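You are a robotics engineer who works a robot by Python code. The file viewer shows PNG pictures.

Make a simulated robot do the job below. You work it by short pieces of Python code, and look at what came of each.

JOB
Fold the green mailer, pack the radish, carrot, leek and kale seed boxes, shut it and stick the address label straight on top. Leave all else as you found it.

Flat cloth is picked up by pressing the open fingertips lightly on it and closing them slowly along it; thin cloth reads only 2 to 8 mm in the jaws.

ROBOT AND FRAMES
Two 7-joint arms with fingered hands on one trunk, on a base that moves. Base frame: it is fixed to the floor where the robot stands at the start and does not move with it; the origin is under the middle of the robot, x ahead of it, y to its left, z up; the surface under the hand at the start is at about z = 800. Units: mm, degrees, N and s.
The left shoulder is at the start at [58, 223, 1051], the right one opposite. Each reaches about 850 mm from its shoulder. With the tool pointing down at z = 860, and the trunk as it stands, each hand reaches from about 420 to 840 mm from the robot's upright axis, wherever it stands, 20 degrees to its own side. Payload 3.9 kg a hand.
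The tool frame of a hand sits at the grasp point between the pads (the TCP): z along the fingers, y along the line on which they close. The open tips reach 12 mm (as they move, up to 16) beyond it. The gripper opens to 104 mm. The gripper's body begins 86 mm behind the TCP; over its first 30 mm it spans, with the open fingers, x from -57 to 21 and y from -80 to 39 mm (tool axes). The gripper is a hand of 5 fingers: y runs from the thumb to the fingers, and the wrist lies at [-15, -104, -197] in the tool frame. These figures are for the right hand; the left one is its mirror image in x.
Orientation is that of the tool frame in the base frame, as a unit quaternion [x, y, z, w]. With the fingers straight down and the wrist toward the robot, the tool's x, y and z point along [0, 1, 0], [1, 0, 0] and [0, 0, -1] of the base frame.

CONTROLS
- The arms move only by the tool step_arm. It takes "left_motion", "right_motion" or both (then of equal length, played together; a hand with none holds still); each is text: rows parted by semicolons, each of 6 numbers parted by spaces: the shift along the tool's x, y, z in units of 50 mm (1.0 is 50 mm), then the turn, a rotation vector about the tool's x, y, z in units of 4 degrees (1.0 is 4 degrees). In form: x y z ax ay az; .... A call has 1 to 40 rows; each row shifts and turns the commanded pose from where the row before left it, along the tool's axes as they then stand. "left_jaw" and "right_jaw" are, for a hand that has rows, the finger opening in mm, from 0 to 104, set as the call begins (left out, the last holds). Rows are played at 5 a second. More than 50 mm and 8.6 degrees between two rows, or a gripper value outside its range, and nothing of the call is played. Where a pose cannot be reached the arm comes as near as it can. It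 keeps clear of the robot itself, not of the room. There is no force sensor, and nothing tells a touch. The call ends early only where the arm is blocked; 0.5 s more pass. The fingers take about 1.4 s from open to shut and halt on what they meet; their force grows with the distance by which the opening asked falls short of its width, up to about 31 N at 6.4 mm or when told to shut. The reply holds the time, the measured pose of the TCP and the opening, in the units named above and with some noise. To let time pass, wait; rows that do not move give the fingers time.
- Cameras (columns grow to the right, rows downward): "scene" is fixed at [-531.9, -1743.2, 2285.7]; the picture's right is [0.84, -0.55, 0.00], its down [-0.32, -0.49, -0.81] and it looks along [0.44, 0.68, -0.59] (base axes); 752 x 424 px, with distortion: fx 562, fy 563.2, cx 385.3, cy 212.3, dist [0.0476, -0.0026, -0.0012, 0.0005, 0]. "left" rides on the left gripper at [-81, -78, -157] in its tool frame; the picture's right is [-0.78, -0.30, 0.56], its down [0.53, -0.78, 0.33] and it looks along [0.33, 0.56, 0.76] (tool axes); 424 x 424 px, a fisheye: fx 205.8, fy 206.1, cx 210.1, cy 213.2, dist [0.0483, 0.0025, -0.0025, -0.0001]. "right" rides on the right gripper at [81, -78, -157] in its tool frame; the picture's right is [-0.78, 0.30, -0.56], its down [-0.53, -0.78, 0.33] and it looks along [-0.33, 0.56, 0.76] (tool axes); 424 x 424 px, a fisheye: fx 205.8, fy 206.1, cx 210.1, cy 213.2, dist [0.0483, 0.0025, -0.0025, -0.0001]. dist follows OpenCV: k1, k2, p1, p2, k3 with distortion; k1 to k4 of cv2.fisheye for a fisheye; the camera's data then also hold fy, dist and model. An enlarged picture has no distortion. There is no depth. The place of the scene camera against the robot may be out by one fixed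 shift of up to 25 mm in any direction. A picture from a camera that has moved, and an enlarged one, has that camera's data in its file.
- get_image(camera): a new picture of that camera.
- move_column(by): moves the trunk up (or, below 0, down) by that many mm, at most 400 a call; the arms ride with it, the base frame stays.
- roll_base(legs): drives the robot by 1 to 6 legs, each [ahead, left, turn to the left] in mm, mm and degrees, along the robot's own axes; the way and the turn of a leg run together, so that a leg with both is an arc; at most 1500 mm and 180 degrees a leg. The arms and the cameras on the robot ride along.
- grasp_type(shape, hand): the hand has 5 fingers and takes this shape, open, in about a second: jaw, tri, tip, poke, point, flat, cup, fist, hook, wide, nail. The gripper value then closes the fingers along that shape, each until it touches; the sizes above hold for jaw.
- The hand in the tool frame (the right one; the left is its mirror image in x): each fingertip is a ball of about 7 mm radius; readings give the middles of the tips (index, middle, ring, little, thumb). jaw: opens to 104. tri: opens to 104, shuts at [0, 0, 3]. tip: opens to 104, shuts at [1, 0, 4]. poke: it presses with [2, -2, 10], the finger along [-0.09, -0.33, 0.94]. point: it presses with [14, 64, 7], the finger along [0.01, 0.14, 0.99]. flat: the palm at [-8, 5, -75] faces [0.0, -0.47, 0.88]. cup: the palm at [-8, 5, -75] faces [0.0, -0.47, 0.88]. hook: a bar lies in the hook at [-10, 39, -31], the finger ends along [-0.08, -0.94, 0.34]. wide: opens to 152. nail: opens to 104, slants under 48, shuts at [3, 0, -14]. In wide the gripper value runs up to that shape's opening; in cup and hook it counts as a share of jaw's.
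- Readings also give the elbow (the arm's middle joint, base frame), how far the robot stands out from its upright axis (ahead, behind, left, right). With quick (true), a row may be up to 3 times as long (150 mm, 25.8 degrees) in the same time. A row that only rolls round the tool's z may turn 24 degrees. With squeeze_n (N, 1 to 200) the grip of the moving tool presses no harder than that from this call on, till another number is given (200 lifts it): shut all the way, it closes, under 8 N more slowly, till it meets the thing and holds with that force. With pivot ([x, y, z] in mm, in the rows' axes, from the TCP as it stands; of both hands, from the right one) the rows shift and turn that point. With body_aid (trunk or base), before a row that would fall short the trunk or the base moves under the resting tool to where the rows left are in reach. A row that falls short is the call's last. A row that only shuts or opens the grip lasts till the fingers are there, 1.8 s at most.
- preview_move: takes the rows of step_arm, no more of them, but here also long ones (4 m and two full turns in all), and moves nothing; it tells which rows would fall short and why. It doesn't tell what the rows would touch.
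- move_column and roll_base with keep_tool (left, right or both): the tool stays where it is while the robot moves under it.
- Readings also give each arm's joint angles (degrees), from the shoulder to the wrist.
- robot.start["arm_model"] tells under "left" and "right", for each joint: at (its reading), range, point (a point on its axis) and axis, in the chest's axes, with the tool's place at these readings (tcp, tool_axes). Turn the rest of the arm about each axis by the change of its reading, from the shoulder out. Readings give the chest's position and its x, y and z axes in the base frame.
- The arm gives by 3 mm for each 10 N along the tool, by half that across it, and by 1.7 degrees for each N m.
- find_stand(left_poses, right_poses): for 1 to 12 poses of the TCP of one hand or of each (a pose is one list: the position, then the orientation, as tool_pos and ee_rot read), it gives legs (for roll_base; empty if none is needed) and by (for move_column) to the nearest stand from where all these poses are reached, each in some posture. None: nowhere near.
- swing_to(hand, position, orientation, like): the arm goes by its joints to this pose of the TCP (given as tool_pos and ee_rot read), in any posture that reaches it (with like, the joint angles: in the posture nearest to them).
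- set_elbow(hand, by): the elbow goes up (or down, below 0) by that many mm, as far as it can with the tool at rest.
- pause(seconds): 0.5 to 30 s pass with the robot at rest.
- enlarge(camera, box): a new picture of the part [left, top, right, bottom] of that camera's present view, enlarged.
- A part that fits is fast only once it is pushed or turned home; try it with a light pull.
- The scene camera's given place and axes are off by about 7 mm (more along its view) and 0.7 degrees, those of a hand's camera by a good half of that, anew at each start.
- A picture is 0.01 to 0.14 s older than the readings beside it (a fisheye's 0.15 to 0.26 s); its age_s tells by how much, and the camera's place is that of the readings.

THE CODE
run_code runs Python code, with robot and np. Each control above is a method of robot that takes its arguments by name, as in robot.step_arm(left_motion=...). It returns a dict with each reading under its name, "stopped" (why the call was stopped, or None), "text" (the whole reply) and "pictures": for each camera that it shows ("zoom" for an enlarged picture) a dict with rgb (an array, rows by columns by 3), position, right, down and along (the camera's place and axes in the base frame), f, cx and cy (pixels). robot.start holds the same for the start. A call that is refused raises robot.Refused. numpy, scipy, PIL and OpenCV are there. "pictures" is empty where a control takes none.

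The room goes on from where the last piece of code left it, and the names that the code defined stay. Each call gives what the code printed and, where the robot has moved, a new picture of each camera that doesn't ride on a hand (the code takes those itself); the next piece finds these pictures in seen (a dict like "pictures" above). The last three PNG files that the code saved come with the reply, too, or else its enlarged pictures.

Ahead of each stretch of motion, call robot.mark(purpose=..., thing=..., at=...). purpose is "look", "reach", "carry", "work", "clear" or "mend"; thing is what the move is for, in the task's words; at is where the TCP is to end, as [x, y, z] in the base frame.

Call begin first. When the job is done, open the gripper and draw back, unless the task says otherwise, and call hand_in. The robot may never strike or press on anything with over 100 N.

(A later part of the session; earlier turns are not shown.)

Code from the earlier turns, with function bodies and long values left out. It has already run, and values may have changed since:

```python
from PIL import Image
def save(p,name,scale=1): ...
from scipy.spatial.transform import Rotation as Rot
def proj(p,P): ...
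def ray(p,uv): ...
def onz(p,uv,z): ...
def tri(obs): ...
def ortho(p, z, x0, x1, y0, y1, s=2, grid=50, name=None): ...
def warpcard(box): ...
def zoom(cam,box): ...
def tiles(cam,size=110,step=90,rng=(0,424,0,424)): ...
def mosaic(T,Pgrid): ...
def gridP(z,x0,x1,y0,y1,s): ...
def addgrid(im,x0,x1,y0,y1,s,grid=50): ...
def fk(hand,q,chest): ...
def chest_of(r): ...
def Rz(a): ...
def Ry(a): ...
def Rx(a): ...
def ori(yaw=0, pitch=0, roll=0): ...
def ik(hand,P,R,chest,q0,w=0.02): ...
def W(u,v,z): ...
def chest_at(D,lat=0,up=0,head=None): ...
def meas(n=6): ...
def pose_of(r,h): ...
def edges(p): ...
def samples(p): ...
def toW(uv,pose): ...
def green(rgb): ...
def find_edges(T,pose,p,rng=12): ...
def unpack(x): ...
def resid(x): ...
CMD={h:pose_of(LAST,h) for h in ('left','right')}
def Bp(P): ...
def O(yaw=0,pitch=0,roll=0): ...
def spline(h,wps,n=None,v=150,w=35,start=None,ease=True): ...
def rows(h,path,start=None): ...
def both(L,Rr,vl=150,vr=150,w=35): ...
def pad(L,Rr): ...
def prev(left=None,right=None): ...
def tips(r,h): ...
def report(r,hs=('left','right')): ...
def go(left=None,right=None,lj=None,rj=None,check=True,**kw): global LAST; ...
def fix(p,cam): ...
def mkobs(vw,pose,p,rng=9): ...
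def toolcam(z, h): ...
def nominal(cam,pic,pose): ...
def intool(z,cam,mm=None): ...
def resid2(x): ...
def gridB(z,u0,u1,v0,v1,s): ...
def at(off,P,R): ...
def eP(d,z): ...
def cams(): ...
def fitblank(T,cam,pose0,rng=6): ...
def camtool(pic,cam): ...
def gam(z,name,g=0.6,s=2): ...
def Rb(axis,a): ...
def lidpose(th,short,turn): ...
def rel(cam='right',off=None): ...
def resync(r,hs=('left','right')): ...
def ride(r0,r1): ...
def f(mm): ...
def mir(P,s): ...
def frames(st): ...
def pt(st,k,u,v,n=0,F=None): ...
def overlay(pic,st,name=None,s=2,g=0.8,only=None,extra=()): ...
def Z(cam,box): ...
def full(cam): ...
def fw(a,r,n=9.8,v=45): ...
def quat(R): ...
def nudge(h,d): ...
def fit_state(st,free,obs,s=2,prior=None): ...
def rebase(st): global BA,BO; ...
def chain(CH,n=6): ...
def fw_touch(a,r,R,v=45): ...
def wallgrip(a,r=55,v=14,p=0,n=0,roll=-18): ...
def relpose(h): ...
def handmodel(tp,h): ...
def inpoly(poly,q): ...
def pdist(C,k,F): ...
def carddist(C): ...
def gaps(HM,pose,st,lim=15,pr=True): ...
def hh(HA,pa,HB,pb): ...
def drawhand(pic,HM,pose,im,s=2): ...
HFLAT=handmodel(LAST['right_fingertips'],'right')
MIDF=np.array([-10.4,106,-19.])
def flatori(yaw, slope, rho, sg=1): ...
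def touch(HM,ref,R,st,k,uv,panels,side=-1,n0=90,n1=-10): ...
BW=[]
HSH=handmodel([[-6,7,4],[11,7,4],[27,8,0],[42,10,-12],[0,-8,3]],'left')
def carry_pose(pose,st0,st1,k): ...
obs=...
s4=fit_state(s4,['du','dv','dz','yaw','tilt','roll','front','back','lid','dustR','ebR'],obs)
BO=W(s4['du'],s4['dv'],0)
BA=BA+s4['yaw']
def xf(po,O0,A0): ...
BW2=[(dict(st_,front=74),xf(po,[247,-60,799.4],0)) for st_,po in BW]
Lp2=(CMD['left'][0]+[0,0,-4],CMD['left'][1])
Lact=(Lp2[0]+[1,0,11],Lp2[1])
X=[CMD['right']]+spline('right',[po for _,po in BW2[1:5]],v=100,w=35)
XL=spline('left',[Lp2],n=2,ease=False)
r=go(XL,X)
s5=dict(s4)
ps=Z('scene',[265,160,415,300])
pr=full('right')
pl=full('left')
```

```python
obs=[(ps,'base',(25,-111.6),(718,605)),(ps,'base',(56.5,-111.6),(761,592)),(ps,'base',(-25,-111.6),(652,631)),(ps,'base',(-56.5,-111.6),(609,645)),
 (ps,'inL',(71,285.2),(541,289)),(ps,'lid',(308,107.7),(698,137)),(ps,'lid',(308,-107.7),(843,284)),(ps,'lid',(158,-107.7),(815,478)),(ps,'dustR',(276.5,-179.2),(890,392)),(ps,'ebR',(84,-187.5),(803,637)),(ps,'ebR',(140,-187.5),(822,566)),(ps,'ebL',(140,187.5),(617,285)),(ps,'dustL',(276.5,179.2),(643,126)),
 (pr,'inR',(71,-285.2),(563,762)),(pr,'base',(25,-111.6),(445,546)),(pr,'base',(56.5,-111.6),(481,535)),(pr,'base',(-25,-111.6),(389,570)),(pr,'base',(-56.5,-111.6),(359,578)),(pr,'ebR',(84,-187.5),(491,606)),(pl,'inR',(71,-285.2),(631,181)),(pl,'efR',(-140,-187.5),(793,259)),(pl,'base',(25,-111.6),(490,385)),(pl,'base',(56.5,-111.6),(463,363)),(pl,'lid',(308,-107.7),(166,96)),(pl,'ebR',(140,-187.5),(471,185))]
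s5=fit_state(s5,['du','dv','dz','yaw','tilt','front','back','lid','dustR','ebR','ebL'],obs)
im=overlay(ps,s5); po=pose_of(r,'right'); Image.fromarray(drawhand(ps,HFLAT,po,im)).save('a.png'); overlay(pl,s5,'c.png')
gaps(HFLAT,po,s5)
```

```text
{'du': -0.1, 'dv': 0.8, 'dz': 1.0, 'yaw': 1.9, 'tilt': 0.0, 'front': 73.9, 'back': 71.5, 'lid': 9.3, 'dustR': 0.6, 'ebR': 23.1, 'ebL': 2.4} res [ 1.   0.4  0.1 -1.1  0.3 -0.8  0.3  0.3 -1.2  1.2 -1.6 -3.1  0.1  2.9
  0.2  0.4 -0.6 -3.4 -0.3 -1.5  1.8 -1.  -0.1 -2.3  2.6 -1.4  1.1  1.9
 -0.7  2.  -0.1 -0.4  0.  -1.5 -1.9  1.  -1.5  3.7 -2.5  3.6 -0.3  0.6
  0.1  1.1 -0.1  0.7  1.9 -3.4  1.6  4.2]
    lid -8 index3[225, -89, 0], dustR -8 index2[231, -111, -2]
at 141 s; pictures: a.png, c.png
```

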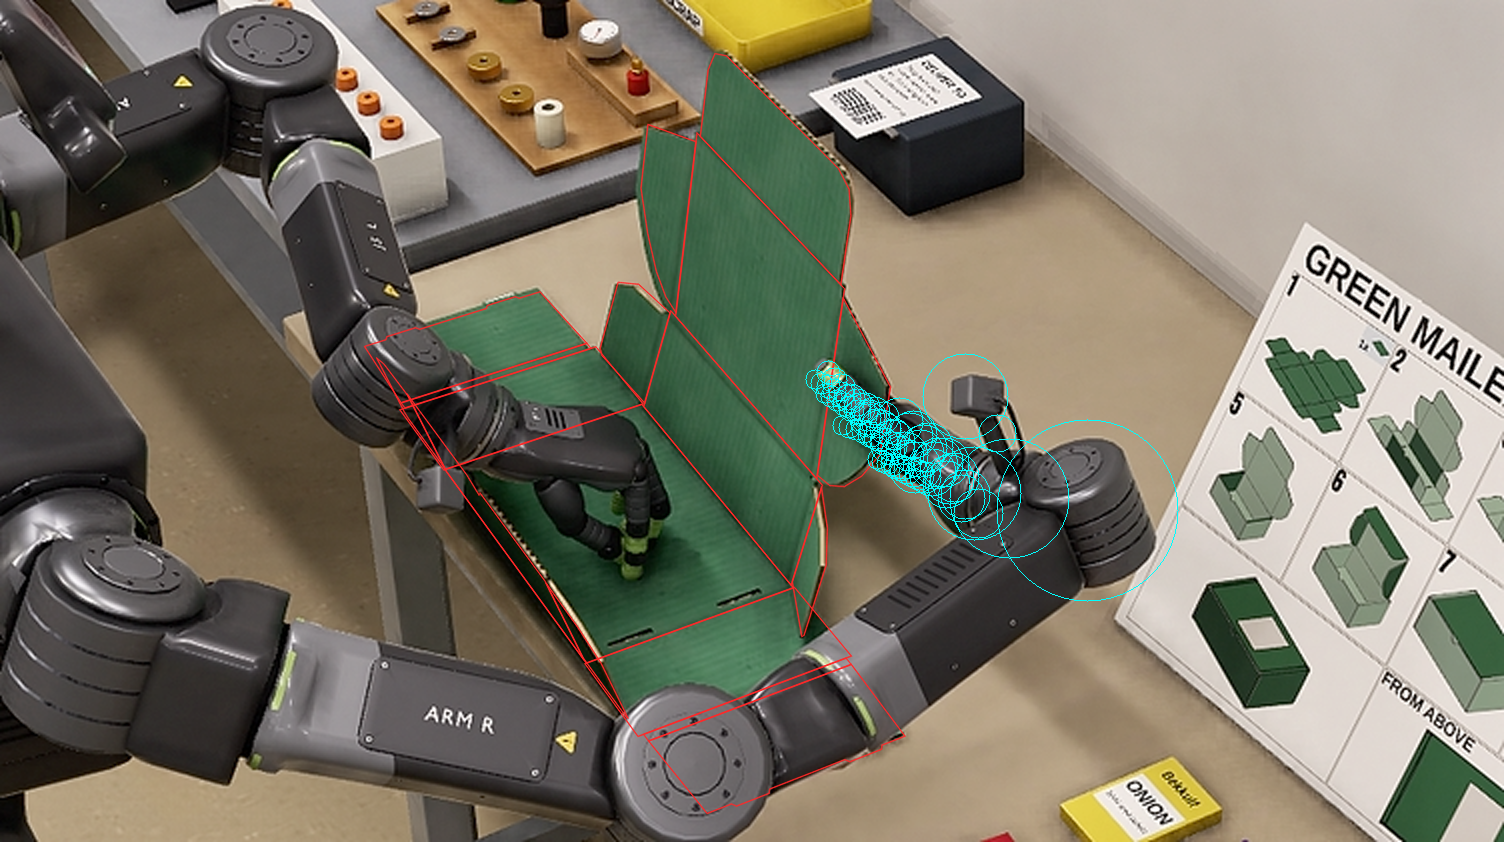

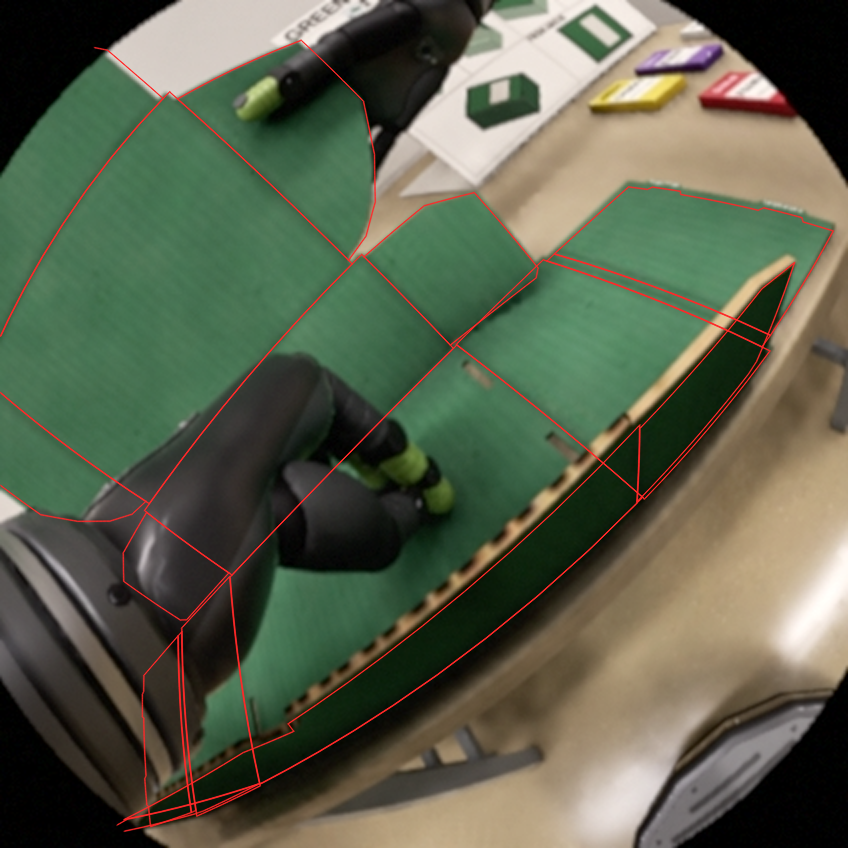

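```python
def inpanel(HM,pose,st,k,names):
    Q,t=frames(st)[k]; C=HM[0]@pose[1].T+pose[0]; X=(C-t)@Q
    out={}
    for nm in names:
        idx=[i for i,n in enumerate(HM[2]) if n==nm]; out[nm]=(X[idx[0]].round().astype(int).tolist(),X[idx[-1]].round().astype(int).tolist())
    return out
for st_,po in BW2[4:]:
    print(st_['back'],inpanel(HFLAT,po,st_,'lid',['thumb1','thumb3','index1','index3','middle3','ring3','little3']))
```

```text
70 {'thumb1': ([244, -226, -13], [254, -179, -2]), 'thumb3': ([257, -145, 1], [257, -126, 1]), 'index1': ([239, -164, -20], [230, -124, -14]), 'index3': ([225, -101, -11], [222, -86, -8]), 'middle3': ([206, -94, -21], [202, -78, -19]), 'ring3': ([188, -107, -29], [183, -92, -26]), 'little3': ([174, -133, -39], [169, -120, -39])}
85 {'thumb1': ([230, -226, -30], [242, -178, -25]), 'thumb3': ([246, -144, -23], [245, -125, -22]), 'index1': ([220, -164, -33], [214, -124, -22]), 'index3': ([210, -102, -16], [208, -87, -12]), 'middle3': ([188, -96, -16], [185, -80, -12]), 'ring3': ([169, -109, -14], [166, -95, -8]), 'little3': ([153, -136, -17], [148, -123, -13])}
100 {'thumb1': ([214, -221, -43], [226, -174, -36]), 'thumb3': ([229, -141, -32], [228, -122, -31]), 'index1': ([202, -160, -41], [197, -121, -28]), 'index3': ([194, -99, -20], [192, -84, -15]), 'middle3': ([172, -93, -17], [169, -78, -12]), 'ring3': ([153, -107, -14], [150, -94, -7]), 'little3': ([137, -134, -17], [133, -122, -12])}
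115 {'thumb1': ([204, -218, -46], [216, -172, -36]), 'thumb3': ([219, -138, -30], [218, -120, -27]), 'index1': ([193, -157, -41], [187, -119, -26]), 'index3': ([184, -97, -17], [182, -83, -11]), 'middle3': ([162, -91, -15], [159, -76, -9]), 'ring3': ([143, -105, -14], [140, -91, -7]), 'little3': ([127, -131, -20], [122, -119, -14])}
130 {'thumb1': ([197, -217, -50], [209, -172, -37]), 'thumb3': ([213, -139, -29], [212, -120, -25]), 'index1': ([187, -156, -43], [181, -118, -26]), 'index3': ([178, -97, -16], [176, -83, -10]), 'middle3': ([156, -91, -15], [153, -76, -9]), 'ring3': ([137, -104, -16], [134, -91, -8]), 'little3': ([121, -130, -24], [116, -118, -18])}
at 141 s; pictures: none, as the robot has not moved
```

```python
BO=W(s5['du'],s5['dv'],0); BA=BA+s5['yaw']; s5.update(du=0,dv=0,yaw=0,dz=0,roll=0,tilt=0); print(BO,BA)
Lact=pose_of(r,'left'); HL=handmodel(r['left_fingertips'],'left') if 'left_fingertips' in r else None
print([k for k in r if k!='pictures'])
def slid(a,lid,d,dn=0):
    st=dict(s5,back=a,lid=lid); po=carry_pose(CMD['right'],s5,st,'lid'); Q,t=frames(st)['lid']
    return st,(po[0]+Q@np.array([-d,0,dn]),po[1])
BW3=[slid(85,7,30),slid(100,4,55),slid(115,0,70),slid(128,0,76)]
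for st_,po in BW3:
    print(st_['back'],inpanel(HFLAT,po,st_,'back',['thumb3','index3','middle3','little3'])); gaps(HFLAT,po,st_); print(hh(HSH,Lact,HFLAT,po))
def piv(pose,P,Rw): return (P+Rw@(pose[0]-P),Rw@pose[1])
for dp in (0,8,14,20):
    La_=piv(Lact,W(-12,-45,8),Rb([0,1,0],-dp))
    for a in (120,125,130):
        print(dp,a,end=''); gaps(HSH,La_,dict(s5,back=a,lid=0),lim=8)
X=spline('right',[po for _,po in BW3],v=80,w=30); prev(None,X)
```

```text
[256.46931903 -63.80388664 799.4       ] -2.678801822902111
['stopped', 'text', 'clock', 'left_tool_pos', 'left_ee_rot', 'left_grip_width', 'left_shape', 'left_fingertips', 'left_joint angles', 'left_elbow', 'right_tool_pos', 'right_ee_rot', 'right_grip_width', 'right_shape', 'right_fingertips', 'right_joint angles', 'right_elbow', "left joints allow a turn about the tool's z of", "right joints allow a turn about the tool's z of", 'trunk travel left (down, up)', 'robot x, y, heading', 'stands out', 'chest position', 'chest axes']
85 {'thumb3': ([222, -149, 25], [222, -130, 24]), 'index3': ([195, -106, 4], [191, -90, 5]), 'middle3': ([179, -99, -12], [175, -83, -11]), 'little3': ([152, -138, -36], [147, -125, -37])}
    back 12 middle3[175, -83, -11], lid -9 index3[193, -98, 0], dustR -8 index2[197, -113, -2]
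(76, 'index1', 'index3')
100 {'thumb3': ([199, -149, 19], [199, -130, 19]), 'index3': ([170, -106, 0], [166, -90, 1]), 'middle3': ([153, -99, -14], [149, -83, -14]), 'little3': ([125, -138, -37], [120, -125, -38])}
    back -0 index3[166, -90, 1], lid -9 index3[168, -98, 0], ebR 5 middle2[157, -110, -14], dustR -8 index2[172, -113, -2]
(52, 'index1', 'index3')
115 {'thumb3': ([185, -149, 17], [185, -130, 16]), 'index3': ([155, -106, -1], [152, -90, 1]), 'middle3': ([137, -99, -14], [133, -83, -13]), 'little3': ([108, -138, -35], [102, -125, -35])}
    back -9 index3[153, -98, 0], lid -6 index2[155, -106, -1], ebR -7 index2[157, -113, 0], dustR -5 index2[158, -121, -2]
(38, 'index1', 'index3')
128 {'thumb3': ([179, -149, 17], [179, -130, 16]), 'index3': ([149, -106, -1], [146, -90, 1]), 'middle3': ([131, -99, -14], [127, -83, -13]), 'little3': ([102, -138, -35], [96, -125, -35])}
    back -9 index3[147, -98, 0], lid -0 index2[151, -113, -2], ebR -7 index2[151, -113, 0], dustR 1 index1[154, -128, -3]
(30, 'index1', 'index3')
0 120    base -3 thumb3[-21, -46, 7], lid 2 palm[200, -9, 20], table -0 thumb3
0 125    base -3 thumb3[-21, -46, 7], back 6 ring1[168, -27, 13], lid -8 palm[201, -9, 9], table -0 thumb3
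0 130    base -3 thumb3[-21, -46, 7], back -1 ring1[160, -28, 9], lid -16 palm[201, -9, -2], tuck 0 wristjoint[360, 9, 58], table -0 thumb3
8 120    base -4 thumb3[-21, -46, 6], front -0 wrist[-187, -12, 12], table -2 thumb3
8 125    base -4 thumb3[-21, -46, 6], front -0 wrist[-187, -12, 12], lid 2 palm[209, -9, 19], table -2 thumb3
8 130    base -4 thumb3[-21, -46, 6], front -0 wrist[-187, -12, 12], back 5 ring1[167, -28, 13], lid -10 palm[210, -9, 8], table -2 thumb3
14 120    base -5 thumb3[-21, -46, 5], front -9 wrist[-181, -12, 0], table -3 thumb3
14 125    base -5 thumb3[-21, -46, 5], front -9 wrist[-181, -12, 0], table -3 thumb3
14 130    base -5 thumb3[-21, -46, 5], front -9 wrist[-181, -12, 0], back 8 ring1[162, -29, 18], lid -2 palm[215, -9, 15], table -3 thumb3
20 120    base -6 thumb3[-21, -46, 4], front -12 wrist[-173, -12, -12], table -3 thumb3
20 125    base -6 thumb3[-21, -46, 4], front -12 wrist[-173, -12, -12], table -3 thumb3
20 130    base -6 thumb3[-21, -46, 4], front -12 wrist[-173, -12, -12], lid 6 ring1[209, -25, 18], table -3 thumb3
11 rows: every row is in reach
at 143 s; pictures: scene
```

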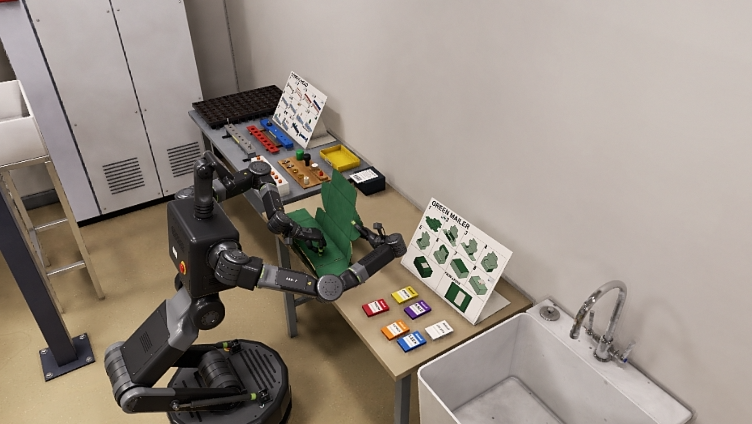

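```python
def slid(a,lid,d,dn=0,rho=0):
    st=dict(s5,back=a,lid=lid); po=carry_pose(CMD['right'],s5,st,'lid'); Q,t=frames(st)['lid']
    po=(po[0]+Q@np.array([-d,0,dn]),po[1]); I=po[0]+po[1]@np.array([11.7,93.2,-22.4])
    return st,piv(po,I,Rot.from_rotvec(Q[:,1]*np.radians(rho)).as_matrix())
BW3=[slid(85,7,30,0,3),slid(100,4,57,0,6),slid(115,0,73,0,8),slid(129,0,79,0,8)]
print(inpanel(HFLAT,BW3[-1][1],BW3[-1][0],'back',['thumb3','index3','middle3','little3']))
Lt_=piv(CMD['left'],W(-12,-45,-2),Rb([0,1,0],-8))
X=spline('right',[po for _,po in BW3],v=70,w=26); XL=spline('left',[Lt_],n=8)
robot.mark(purpose='work',thing='back wall of the green mailer',at=[float(x) for x in X[-1][0]])
r=go(XL,X)
s6=dict(s5); s6.update(back=124,lid=0)
ps=Z('scene',[250,160,400,300]); pr=full('right'); pl=full('left')
overlay(ps,s6,'a.png'); overlay(pr,s6,'b.png'); overlay(pl,s6,'c.png')
```

```text
{'thumb3': ([178, -149, 12], [177, -130, 11]), 'index3': ([146, -106, -1], [142, -90, 1]), 'middle3': ([126, -99, -12], [122, -83, -11]), 'little3': ([94, -138, -28], [89, -125, -28])}
13 rows: every row is in reach
t 146.8 stopped: None
left B [-15.4 -49.   19.1] err [ 2.4  0.1 16.9] [-1.4 -1.4  0.5] w 0.0 idx [-14.1 -57.   15.5] thumb [-11.6 -50.5  22.4] q [  96   16 -104  124   20  -85   98] elb [ 160.  241. 1021.]
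    tips [[-7.4, 2.0, 4.4], [10.9, 1.1, 2.4], [27.6, 3.9, 0.5], [43.8, 5.2, -11.7], [-0.3, 5.0, -1.6]]
right B [  14.6 -162.4   13.9] err [ 8.2  4.7 16.1] [ 2.9 -1.1 -2.1] w 0.1 idx [ 53.2 -89.   87.4] thumb [  13.3 -129.5   90. ] q [ 48  45 -31  88 114 -77 -40] elb [   5. -502.  875.]
    tips [[10.2, 104.1, -36.6], [-10.3, 106.2, -20.0], [-32.9, 97.3, -23.6], [-54.8, 74.8, -35.4], [39.3, 56.2, -46.6]]
at 147 s; pictures: scene, a.png, b.png, c.png
```

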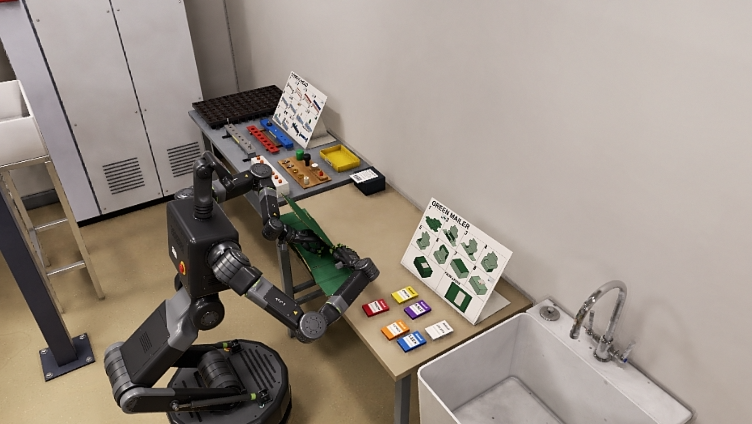

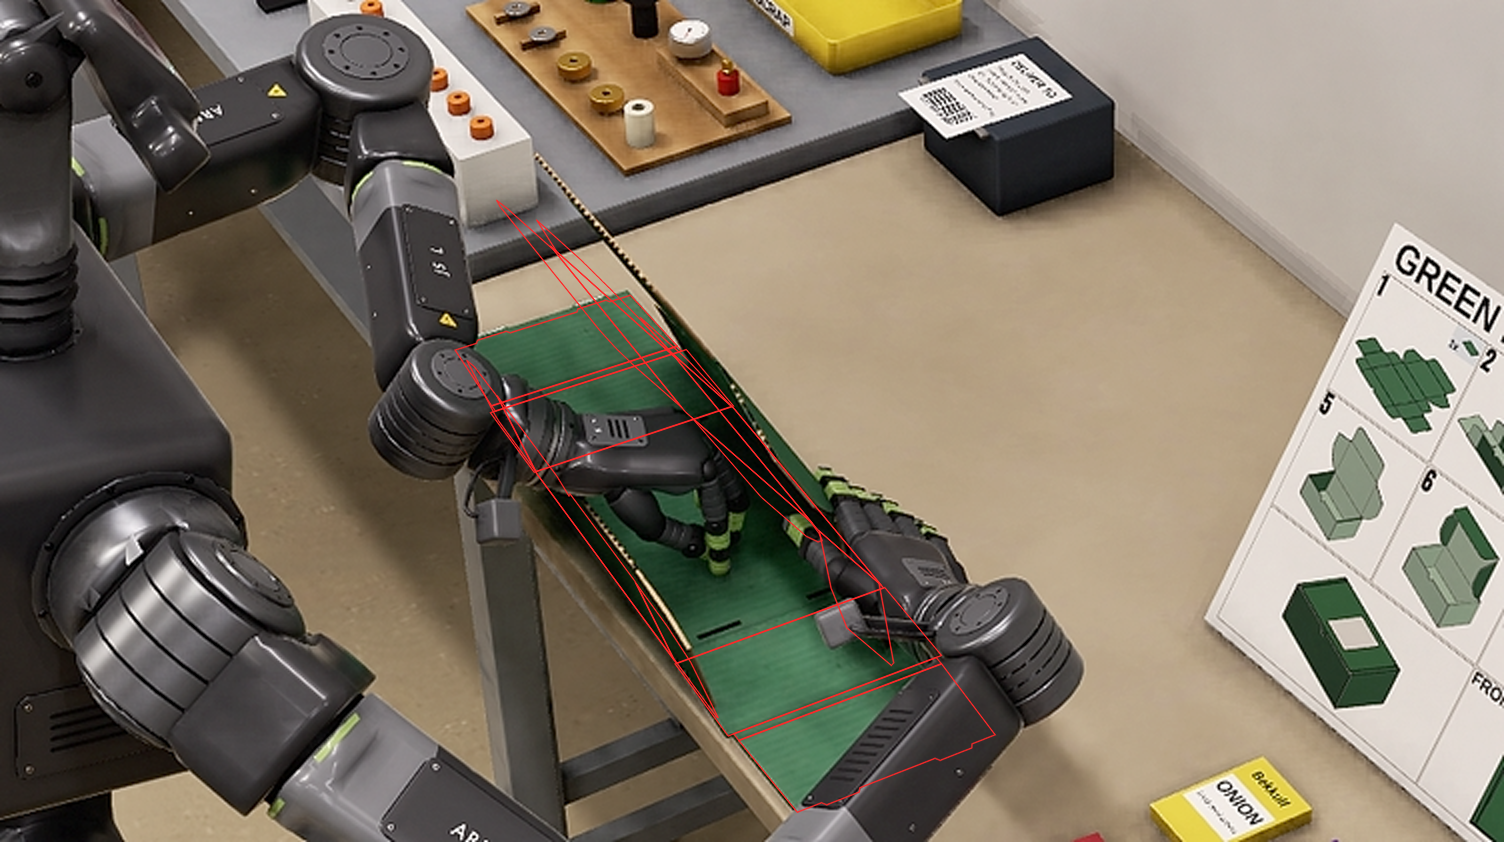

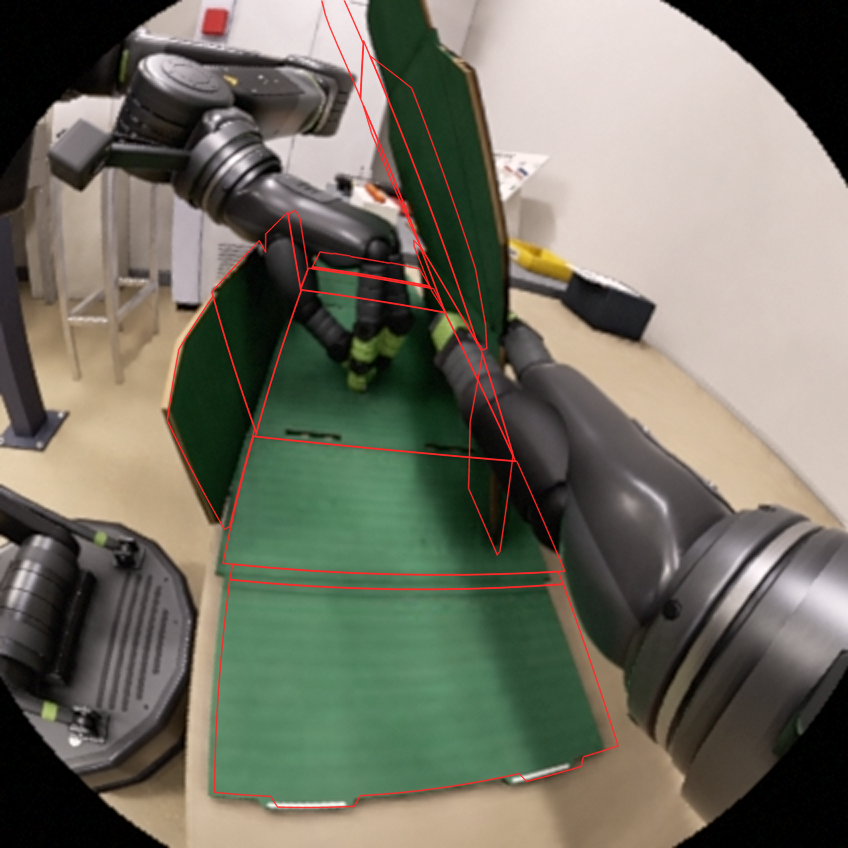

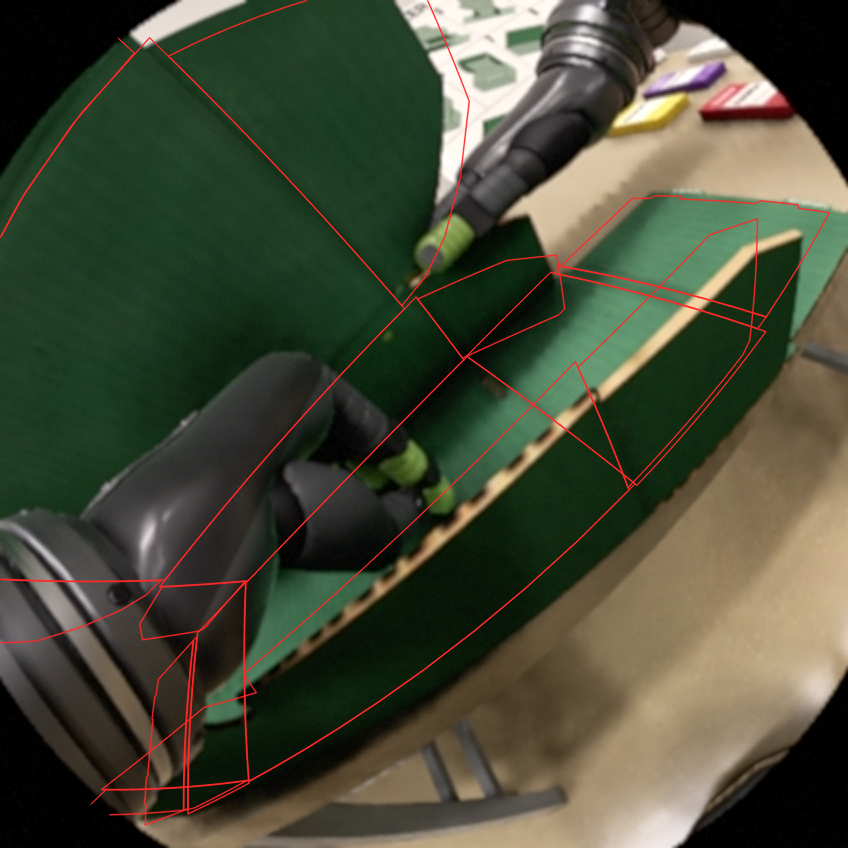

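```python
obs=[(ps,'base',(25,-111.6),(808,597)),(ps,'base',(-25,-111.6),(740,623)),(ps,'base',(-56.5,-111.6),(698,637)),
 (ps,'inL',(71,285.2),(627,291)),(ps,'tuck',(376,96),(538,157)),(ps,'efR',(-140,-187.5),(688,651)),
 (pr,'inR',(71,-285.2),(603,750)),(pr,'inR',(-71,-285.2),(209,795)),(pr,'base',(25,-111.6),(426,446)),(pr,'base',(-25,-111.6),(340,438)),(pr,'base',(-56.5,-111.6),(286,432)),(pr,'efR',(-140,-187.5),(167,412)),(pr,'lid',(308,-107.7),(437,42)),
 (pl,'inR',(71,-285.2),(650,193)),(pl,'efR',(-140,-187.5),(799,233)),(pl,'lid',(308,-107.7),(143,47)),(pl,'ebR',(140,-187.5),(528,216))]
s6=fit_state(s6,['du','dv','dz','yaw','tilt','roll','front','back','lid','ebR','outR','outL'],obs)
po=pose_of(r,'right'); overlay(pr,s6,'b.png'); overlay(pl,s6,'c.png'); overlay(ps,s6,'a.png')
gaps(handmodel(r['right_fingertips'],'right'),po,s6); gaps(HSH,pose_of(r,'left'),s6)
```

```text
{'du': -1.8, 'dv': -0.3, 'dz': -1.4, 'yaw': -0.6, 'tilt': 1.2, 'roll': -0.2, 'front': 70.5, 'back': 109.7, 'lid': 10.8, 'ebR': 12.8, 'outR': -1.2, 'outL': 2.0} res [-1.2  7.  -0.9  4.8 -1.8  5.2  3.7 -0.2  1.4  4.5 -4.   6.7  1.   1.
 -3.8 -2.4  1.9 -0.7  2.4 -2.   1.4 -2.6 -5.2 -0.2  0.3 -9.1 -8.6  5.7
 -8.8 -5.4 -0.8  0.6 -2.5  3.3]
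    back -0 index2[167, -112, -4], lid -3 index2[166, -112, -5], ebR 2 middle2[147, -113, -11], dustR -7 index1[168, -138, -2]
    base 1 thumb3[-19, -47, 11], front 4 wrist[-189, -13, 17], table 4 thumb3
at 147 s; pictures: b.png, c.png, a.png
```

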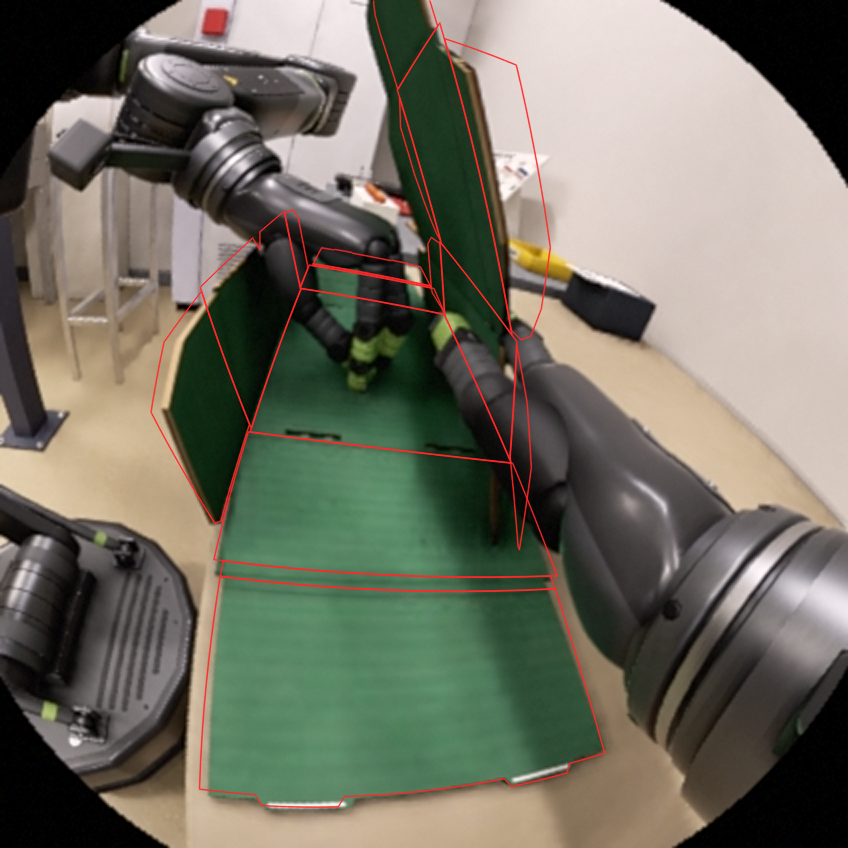

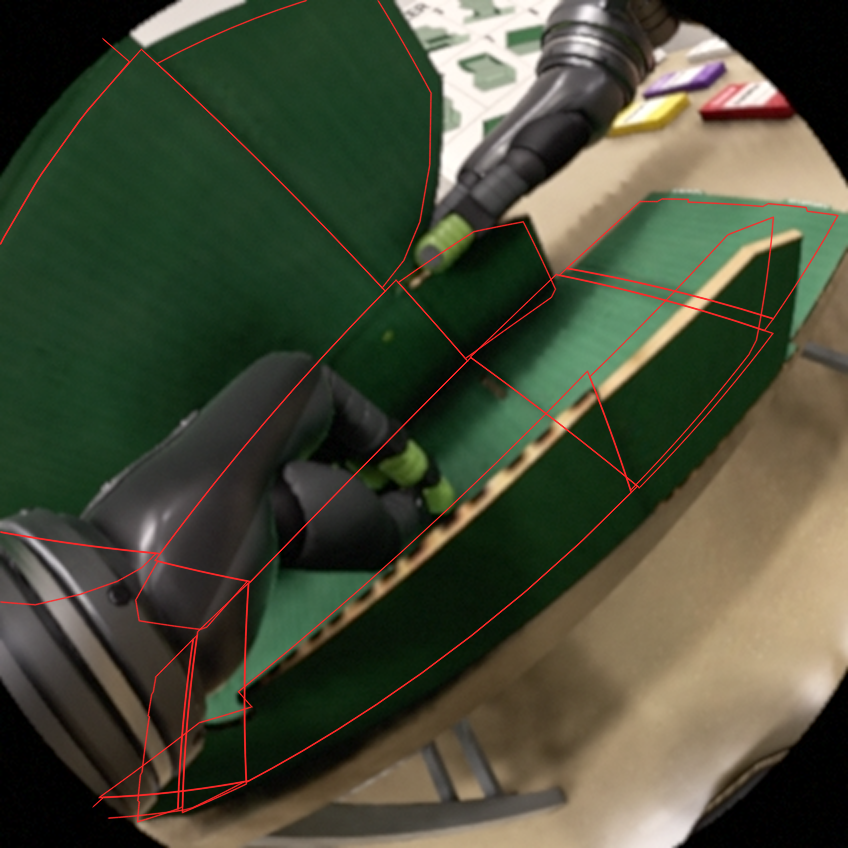

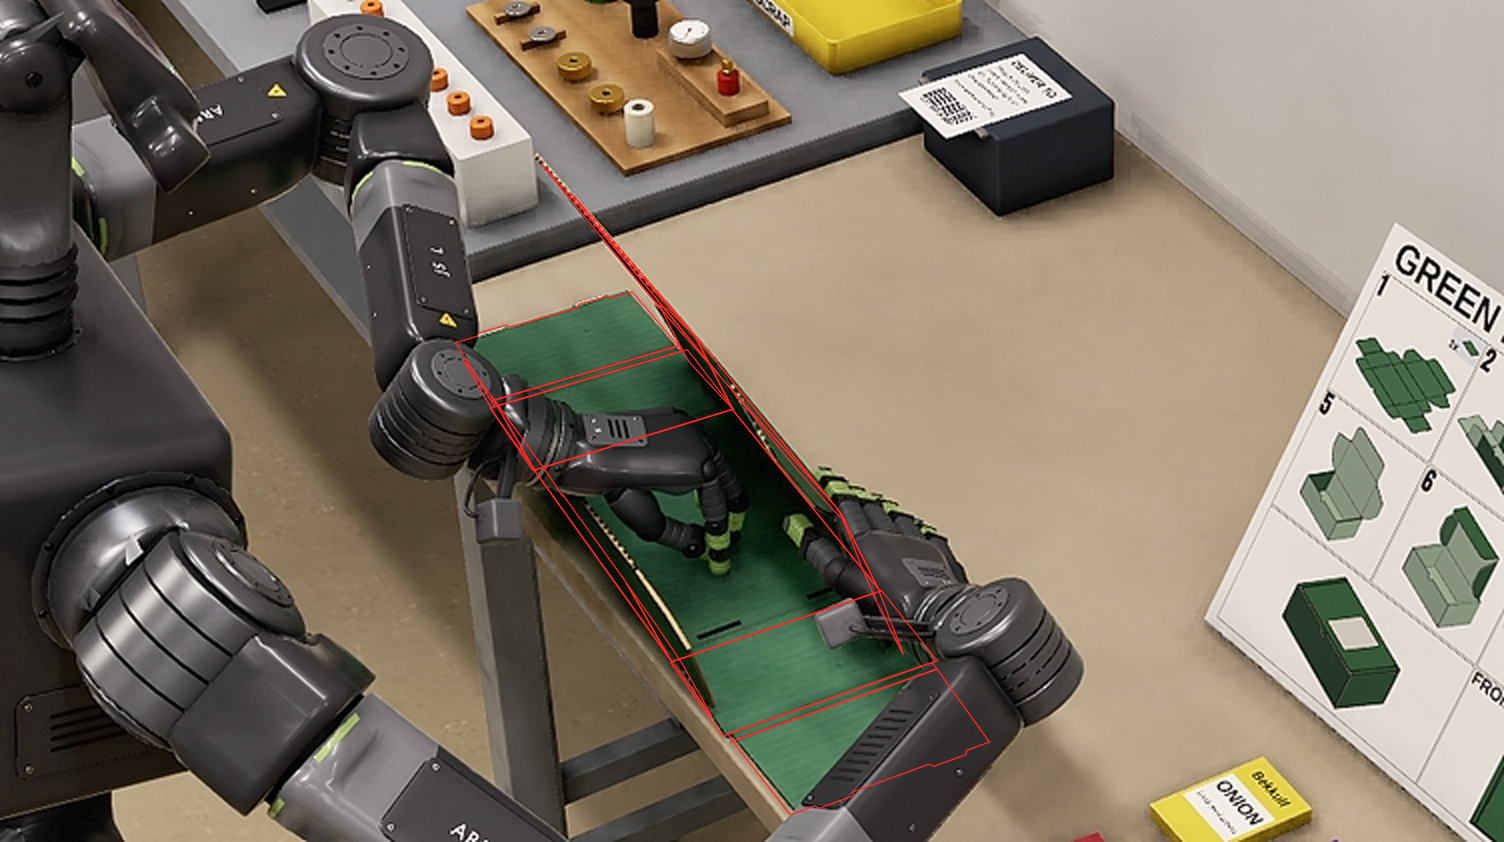

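```python
L1=(CMD['left'][0]+[-1,0,11],CMD['left'][1])
R1=piv(CMD['right'],W(77,0,2),Rb([0,1,0],-8)); R1=(R1[0]+[0,0,8],R1[1])
print(Bp(R1[0]+R1[1]@MIDF).round(),Bp(CMD['right'][0]+CMD['right'][1]@MIDF).round())
XL=spline('left',[L1],n=5); X=spline('right',[R1],n=5)
robot.mark(purpose='work',thing='back wall of the green mailer',at=[float(x) for x in X[-1][0]])
r=go(XL,X)
s6=dict(s5); s6.update(back=120,lid=3,roll=-2,dz=4,front=72)
ps=Z('scene',[250,160,400,300]); pr=full('right'); pl=full('left')
overlay(ps,s6,'a.png'); overlay(pr,s6,'b.png'); overlay(pl,s6,'c.png')
```

```text
[ 51. -83.  49.] [ 57. -83.  44.]
5 rows: every row is in reach
t 149.1 stopped: None
left B [-18.7 -49.   13.9] err [0.1 0.1 0.7] [ 0.1 -0.   0.2] w 0.0 idx [-19.4 -57.   10.6] thumb [-14.8 -50.6  17.1] q [  96   16 -104  124   21  -86   97] elb [ 161.  237. 1020.]
    tips [[-8.0, 0.5, 3.3], [10.9, 1.1, 2.4], [27.6, 3.9, 0.5], [43.8, 5.2, -11.7], [-0.3, 5.0, -1.6]]
right B [   9.7 -165.5   -0.8] err [2.  1.5 3.1] [ 0.9 -0.4 -0.7] w 96.1 idx [ 29.9 -90.5  56.5] thumb [  -1.2 -129.1   73.2] q [ 44  47 -29  93 110 -74 -45] elb [  -7. -510.  870.]
    tips [[11.5, 93.6, -20.7], [-10.3, 106.2, -20.0], [-32.9, 97.3, -23.6], [-54.8, 74.8, -35.4], [38.7, 57.2, -46.5]]
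at 149 s; pictures: scene, a.png, b.png, c.png
```

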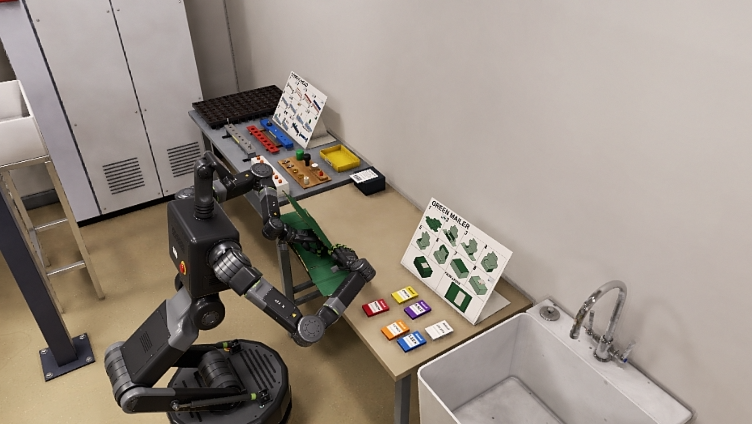

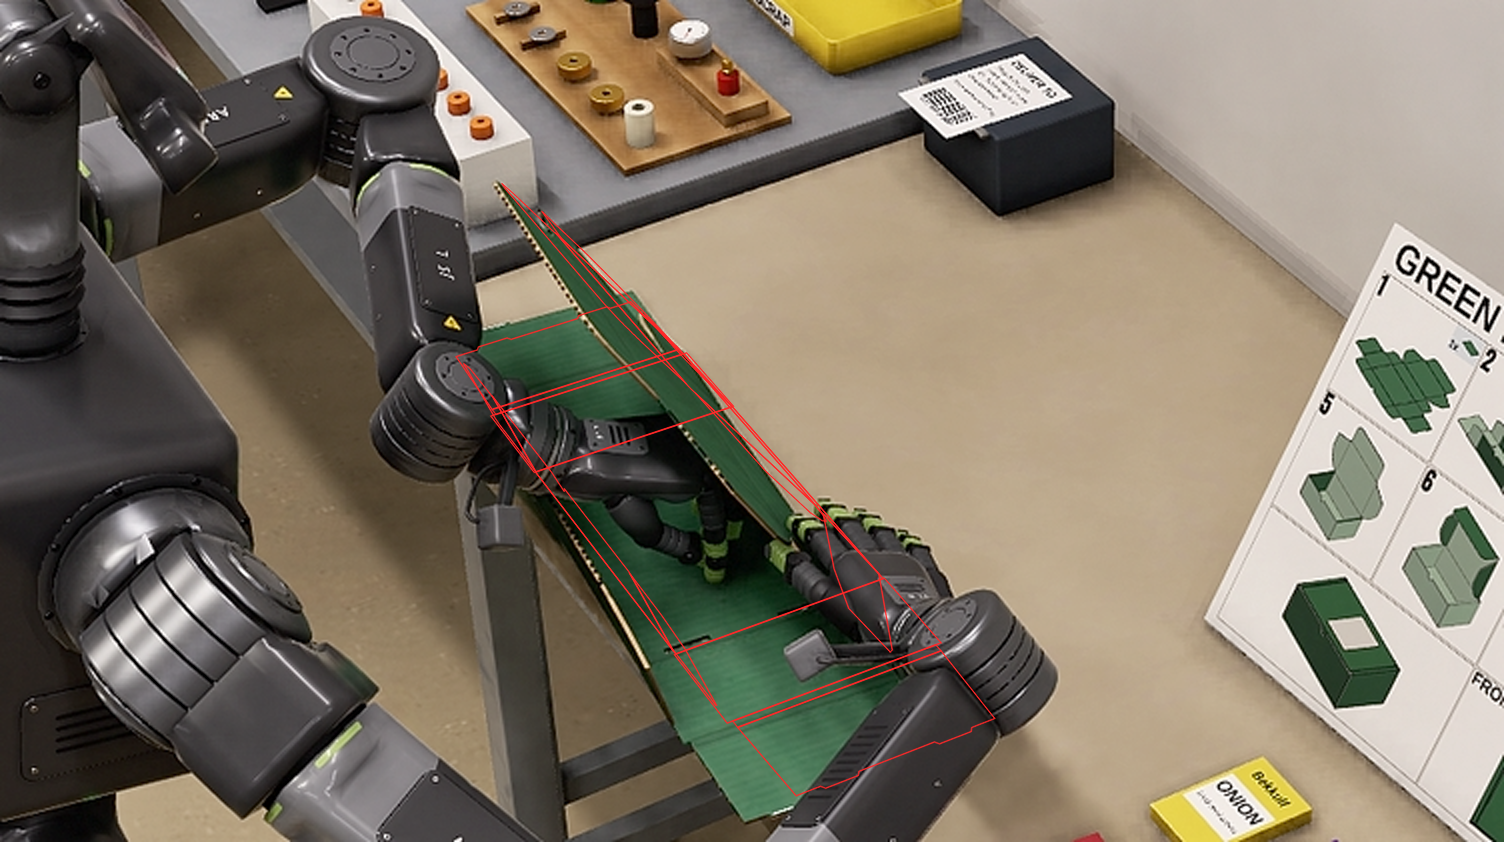

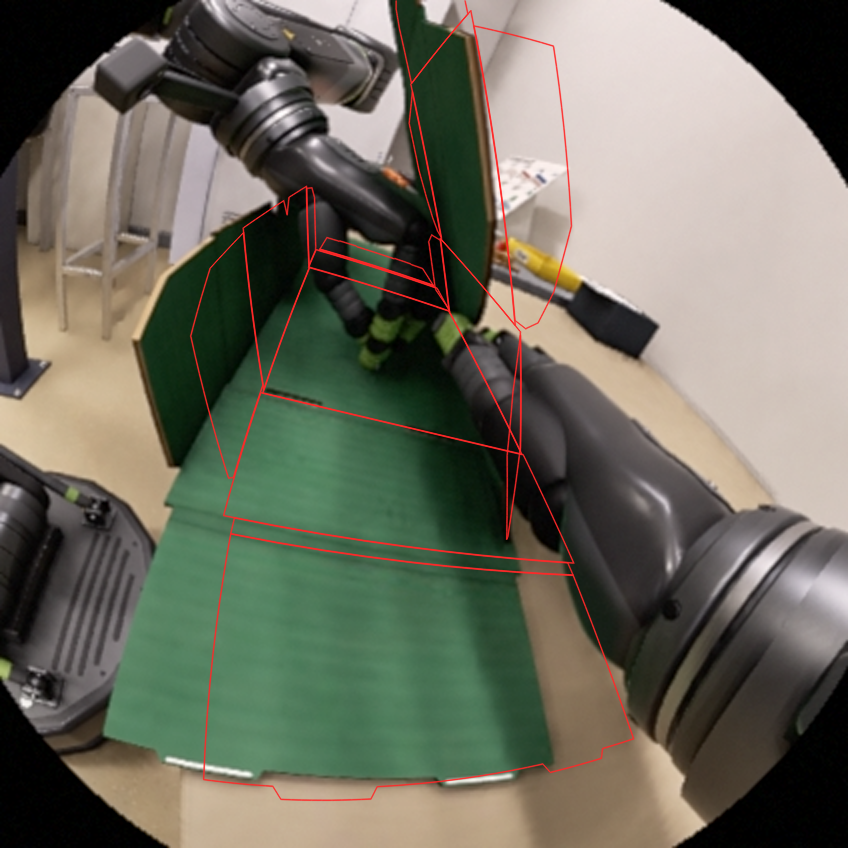

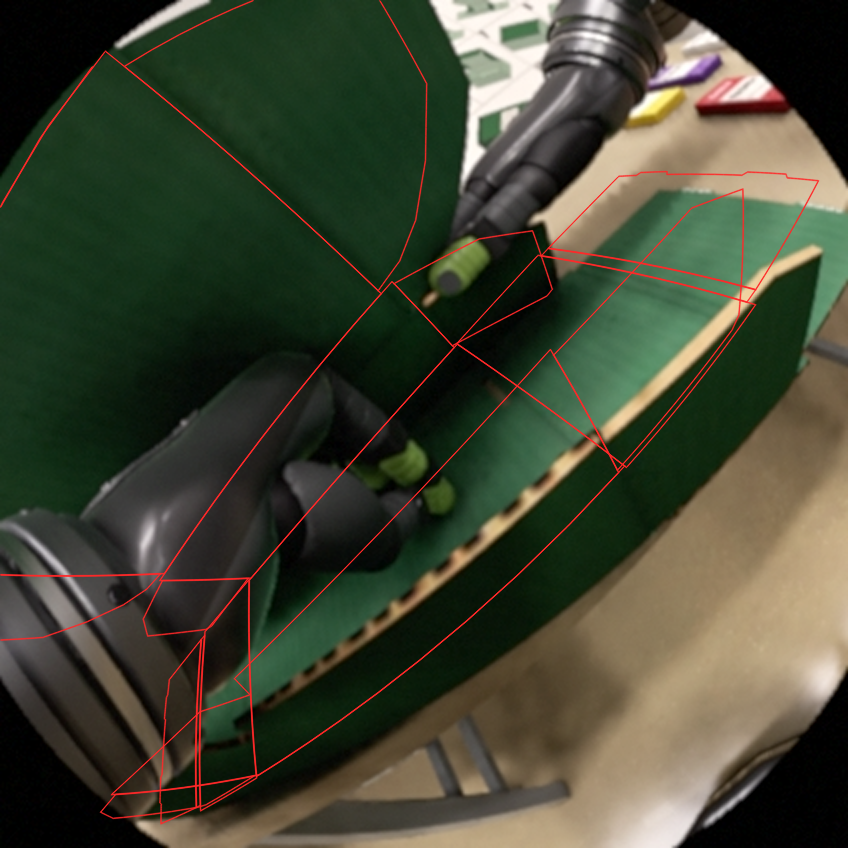

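```python
obs=[(ps,'base',(25,-111.6),(779,616)),(ps,'base',(-25,-111.6),(709,638)),(ps,'base',(-56.5,-111.6),(666,650)),
 (ps,'inL',(71,285.2),(631,291)),(ps,'tuck',(376,96),(496,183)),(ps,'efR',(-140,-187.5),(648,667)),(ps,'inR',(-71,-285.2),(746,820)),(ps,'outR',(-78,-199.7),(681,740)),
 (pr,'inR',(71,-285.2),(553,768)),(pr,'inR',(-71,-285.2),(104,735)),(pr,'base',(-25,-111.6),(321,404)),(pr,'base',(-56.5,-111.6),(266,390)),(pr,'efR',(-140,-187.5),(136,340)),(pr,'lid',(308,-107.7),(424,17)),(pr,'outR',(-78,-199.7),(165,503)),
 (pl,'inR',(71,-285.2),(659,190)),(pl,'efR',(-140,-187.5),(821,249)),(pl,'lid',(308,-107.7),(118,47)),(pl,'ebR',(140,-187.5),(543,224)),(pl,'back',(158,-112),(427,302))]
s6=fit_state(s6,['du','dv','dz','yaw','tilt','roll','front','back','lid','ebR','outR','outL'],obs)
po=pose_of(r,'right'); overlay(pr,s6,'b.png'); overlay(pl,s6,'c.png'); overlay(ps,s6,'a.png')
gaps(handmodel(r['right_fingertips'],'right'),po,s6); gaps(HSH,pose_of(r,'left'),s6)
```

```text
{'du': -14.6, 'dv': 3.3, 'dz': -3.7, 'yaw': -3.2, 'tilt': 1.4, 'roll': 0.2, 'front': 72.5, 'back': 122.0, 'lid': 0.2, 'ebR': -0.4, 'outR': 1.4, 'outL': 1.9} res [ 1.2  0.9  1.6  0.1  0.8  0.9  0.7 -0.   1.7  2.3  1.2  0.4  1.  -1.7
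  3.4 -0.3 -1.5 -1.2 -1.6 -0.6 -1.   1.6 -1.   0.3 -1.7  0.  -0.1 -2.7
 -0.9 -1.5  0.4  1.5 -0.6  0.1 -2.3 -2.4  0.  -0.  -3.4  3.8]
    back -2 index3[141, -91, -6], lid 6 index2[146, -114, -9], ebR -1 index2[146, -114, -9], dustR -1 thumb3[170, -141, 8]
    base -1 thumb3[-8, -51, 8], front 6 wrist[-185, -22, 25], back 3 ring1[161, -32, 14], lid -2 ring1[192, -29, 10], table -1 thumb3
at 149 s; pictures: b.png, c.png, a.png
```

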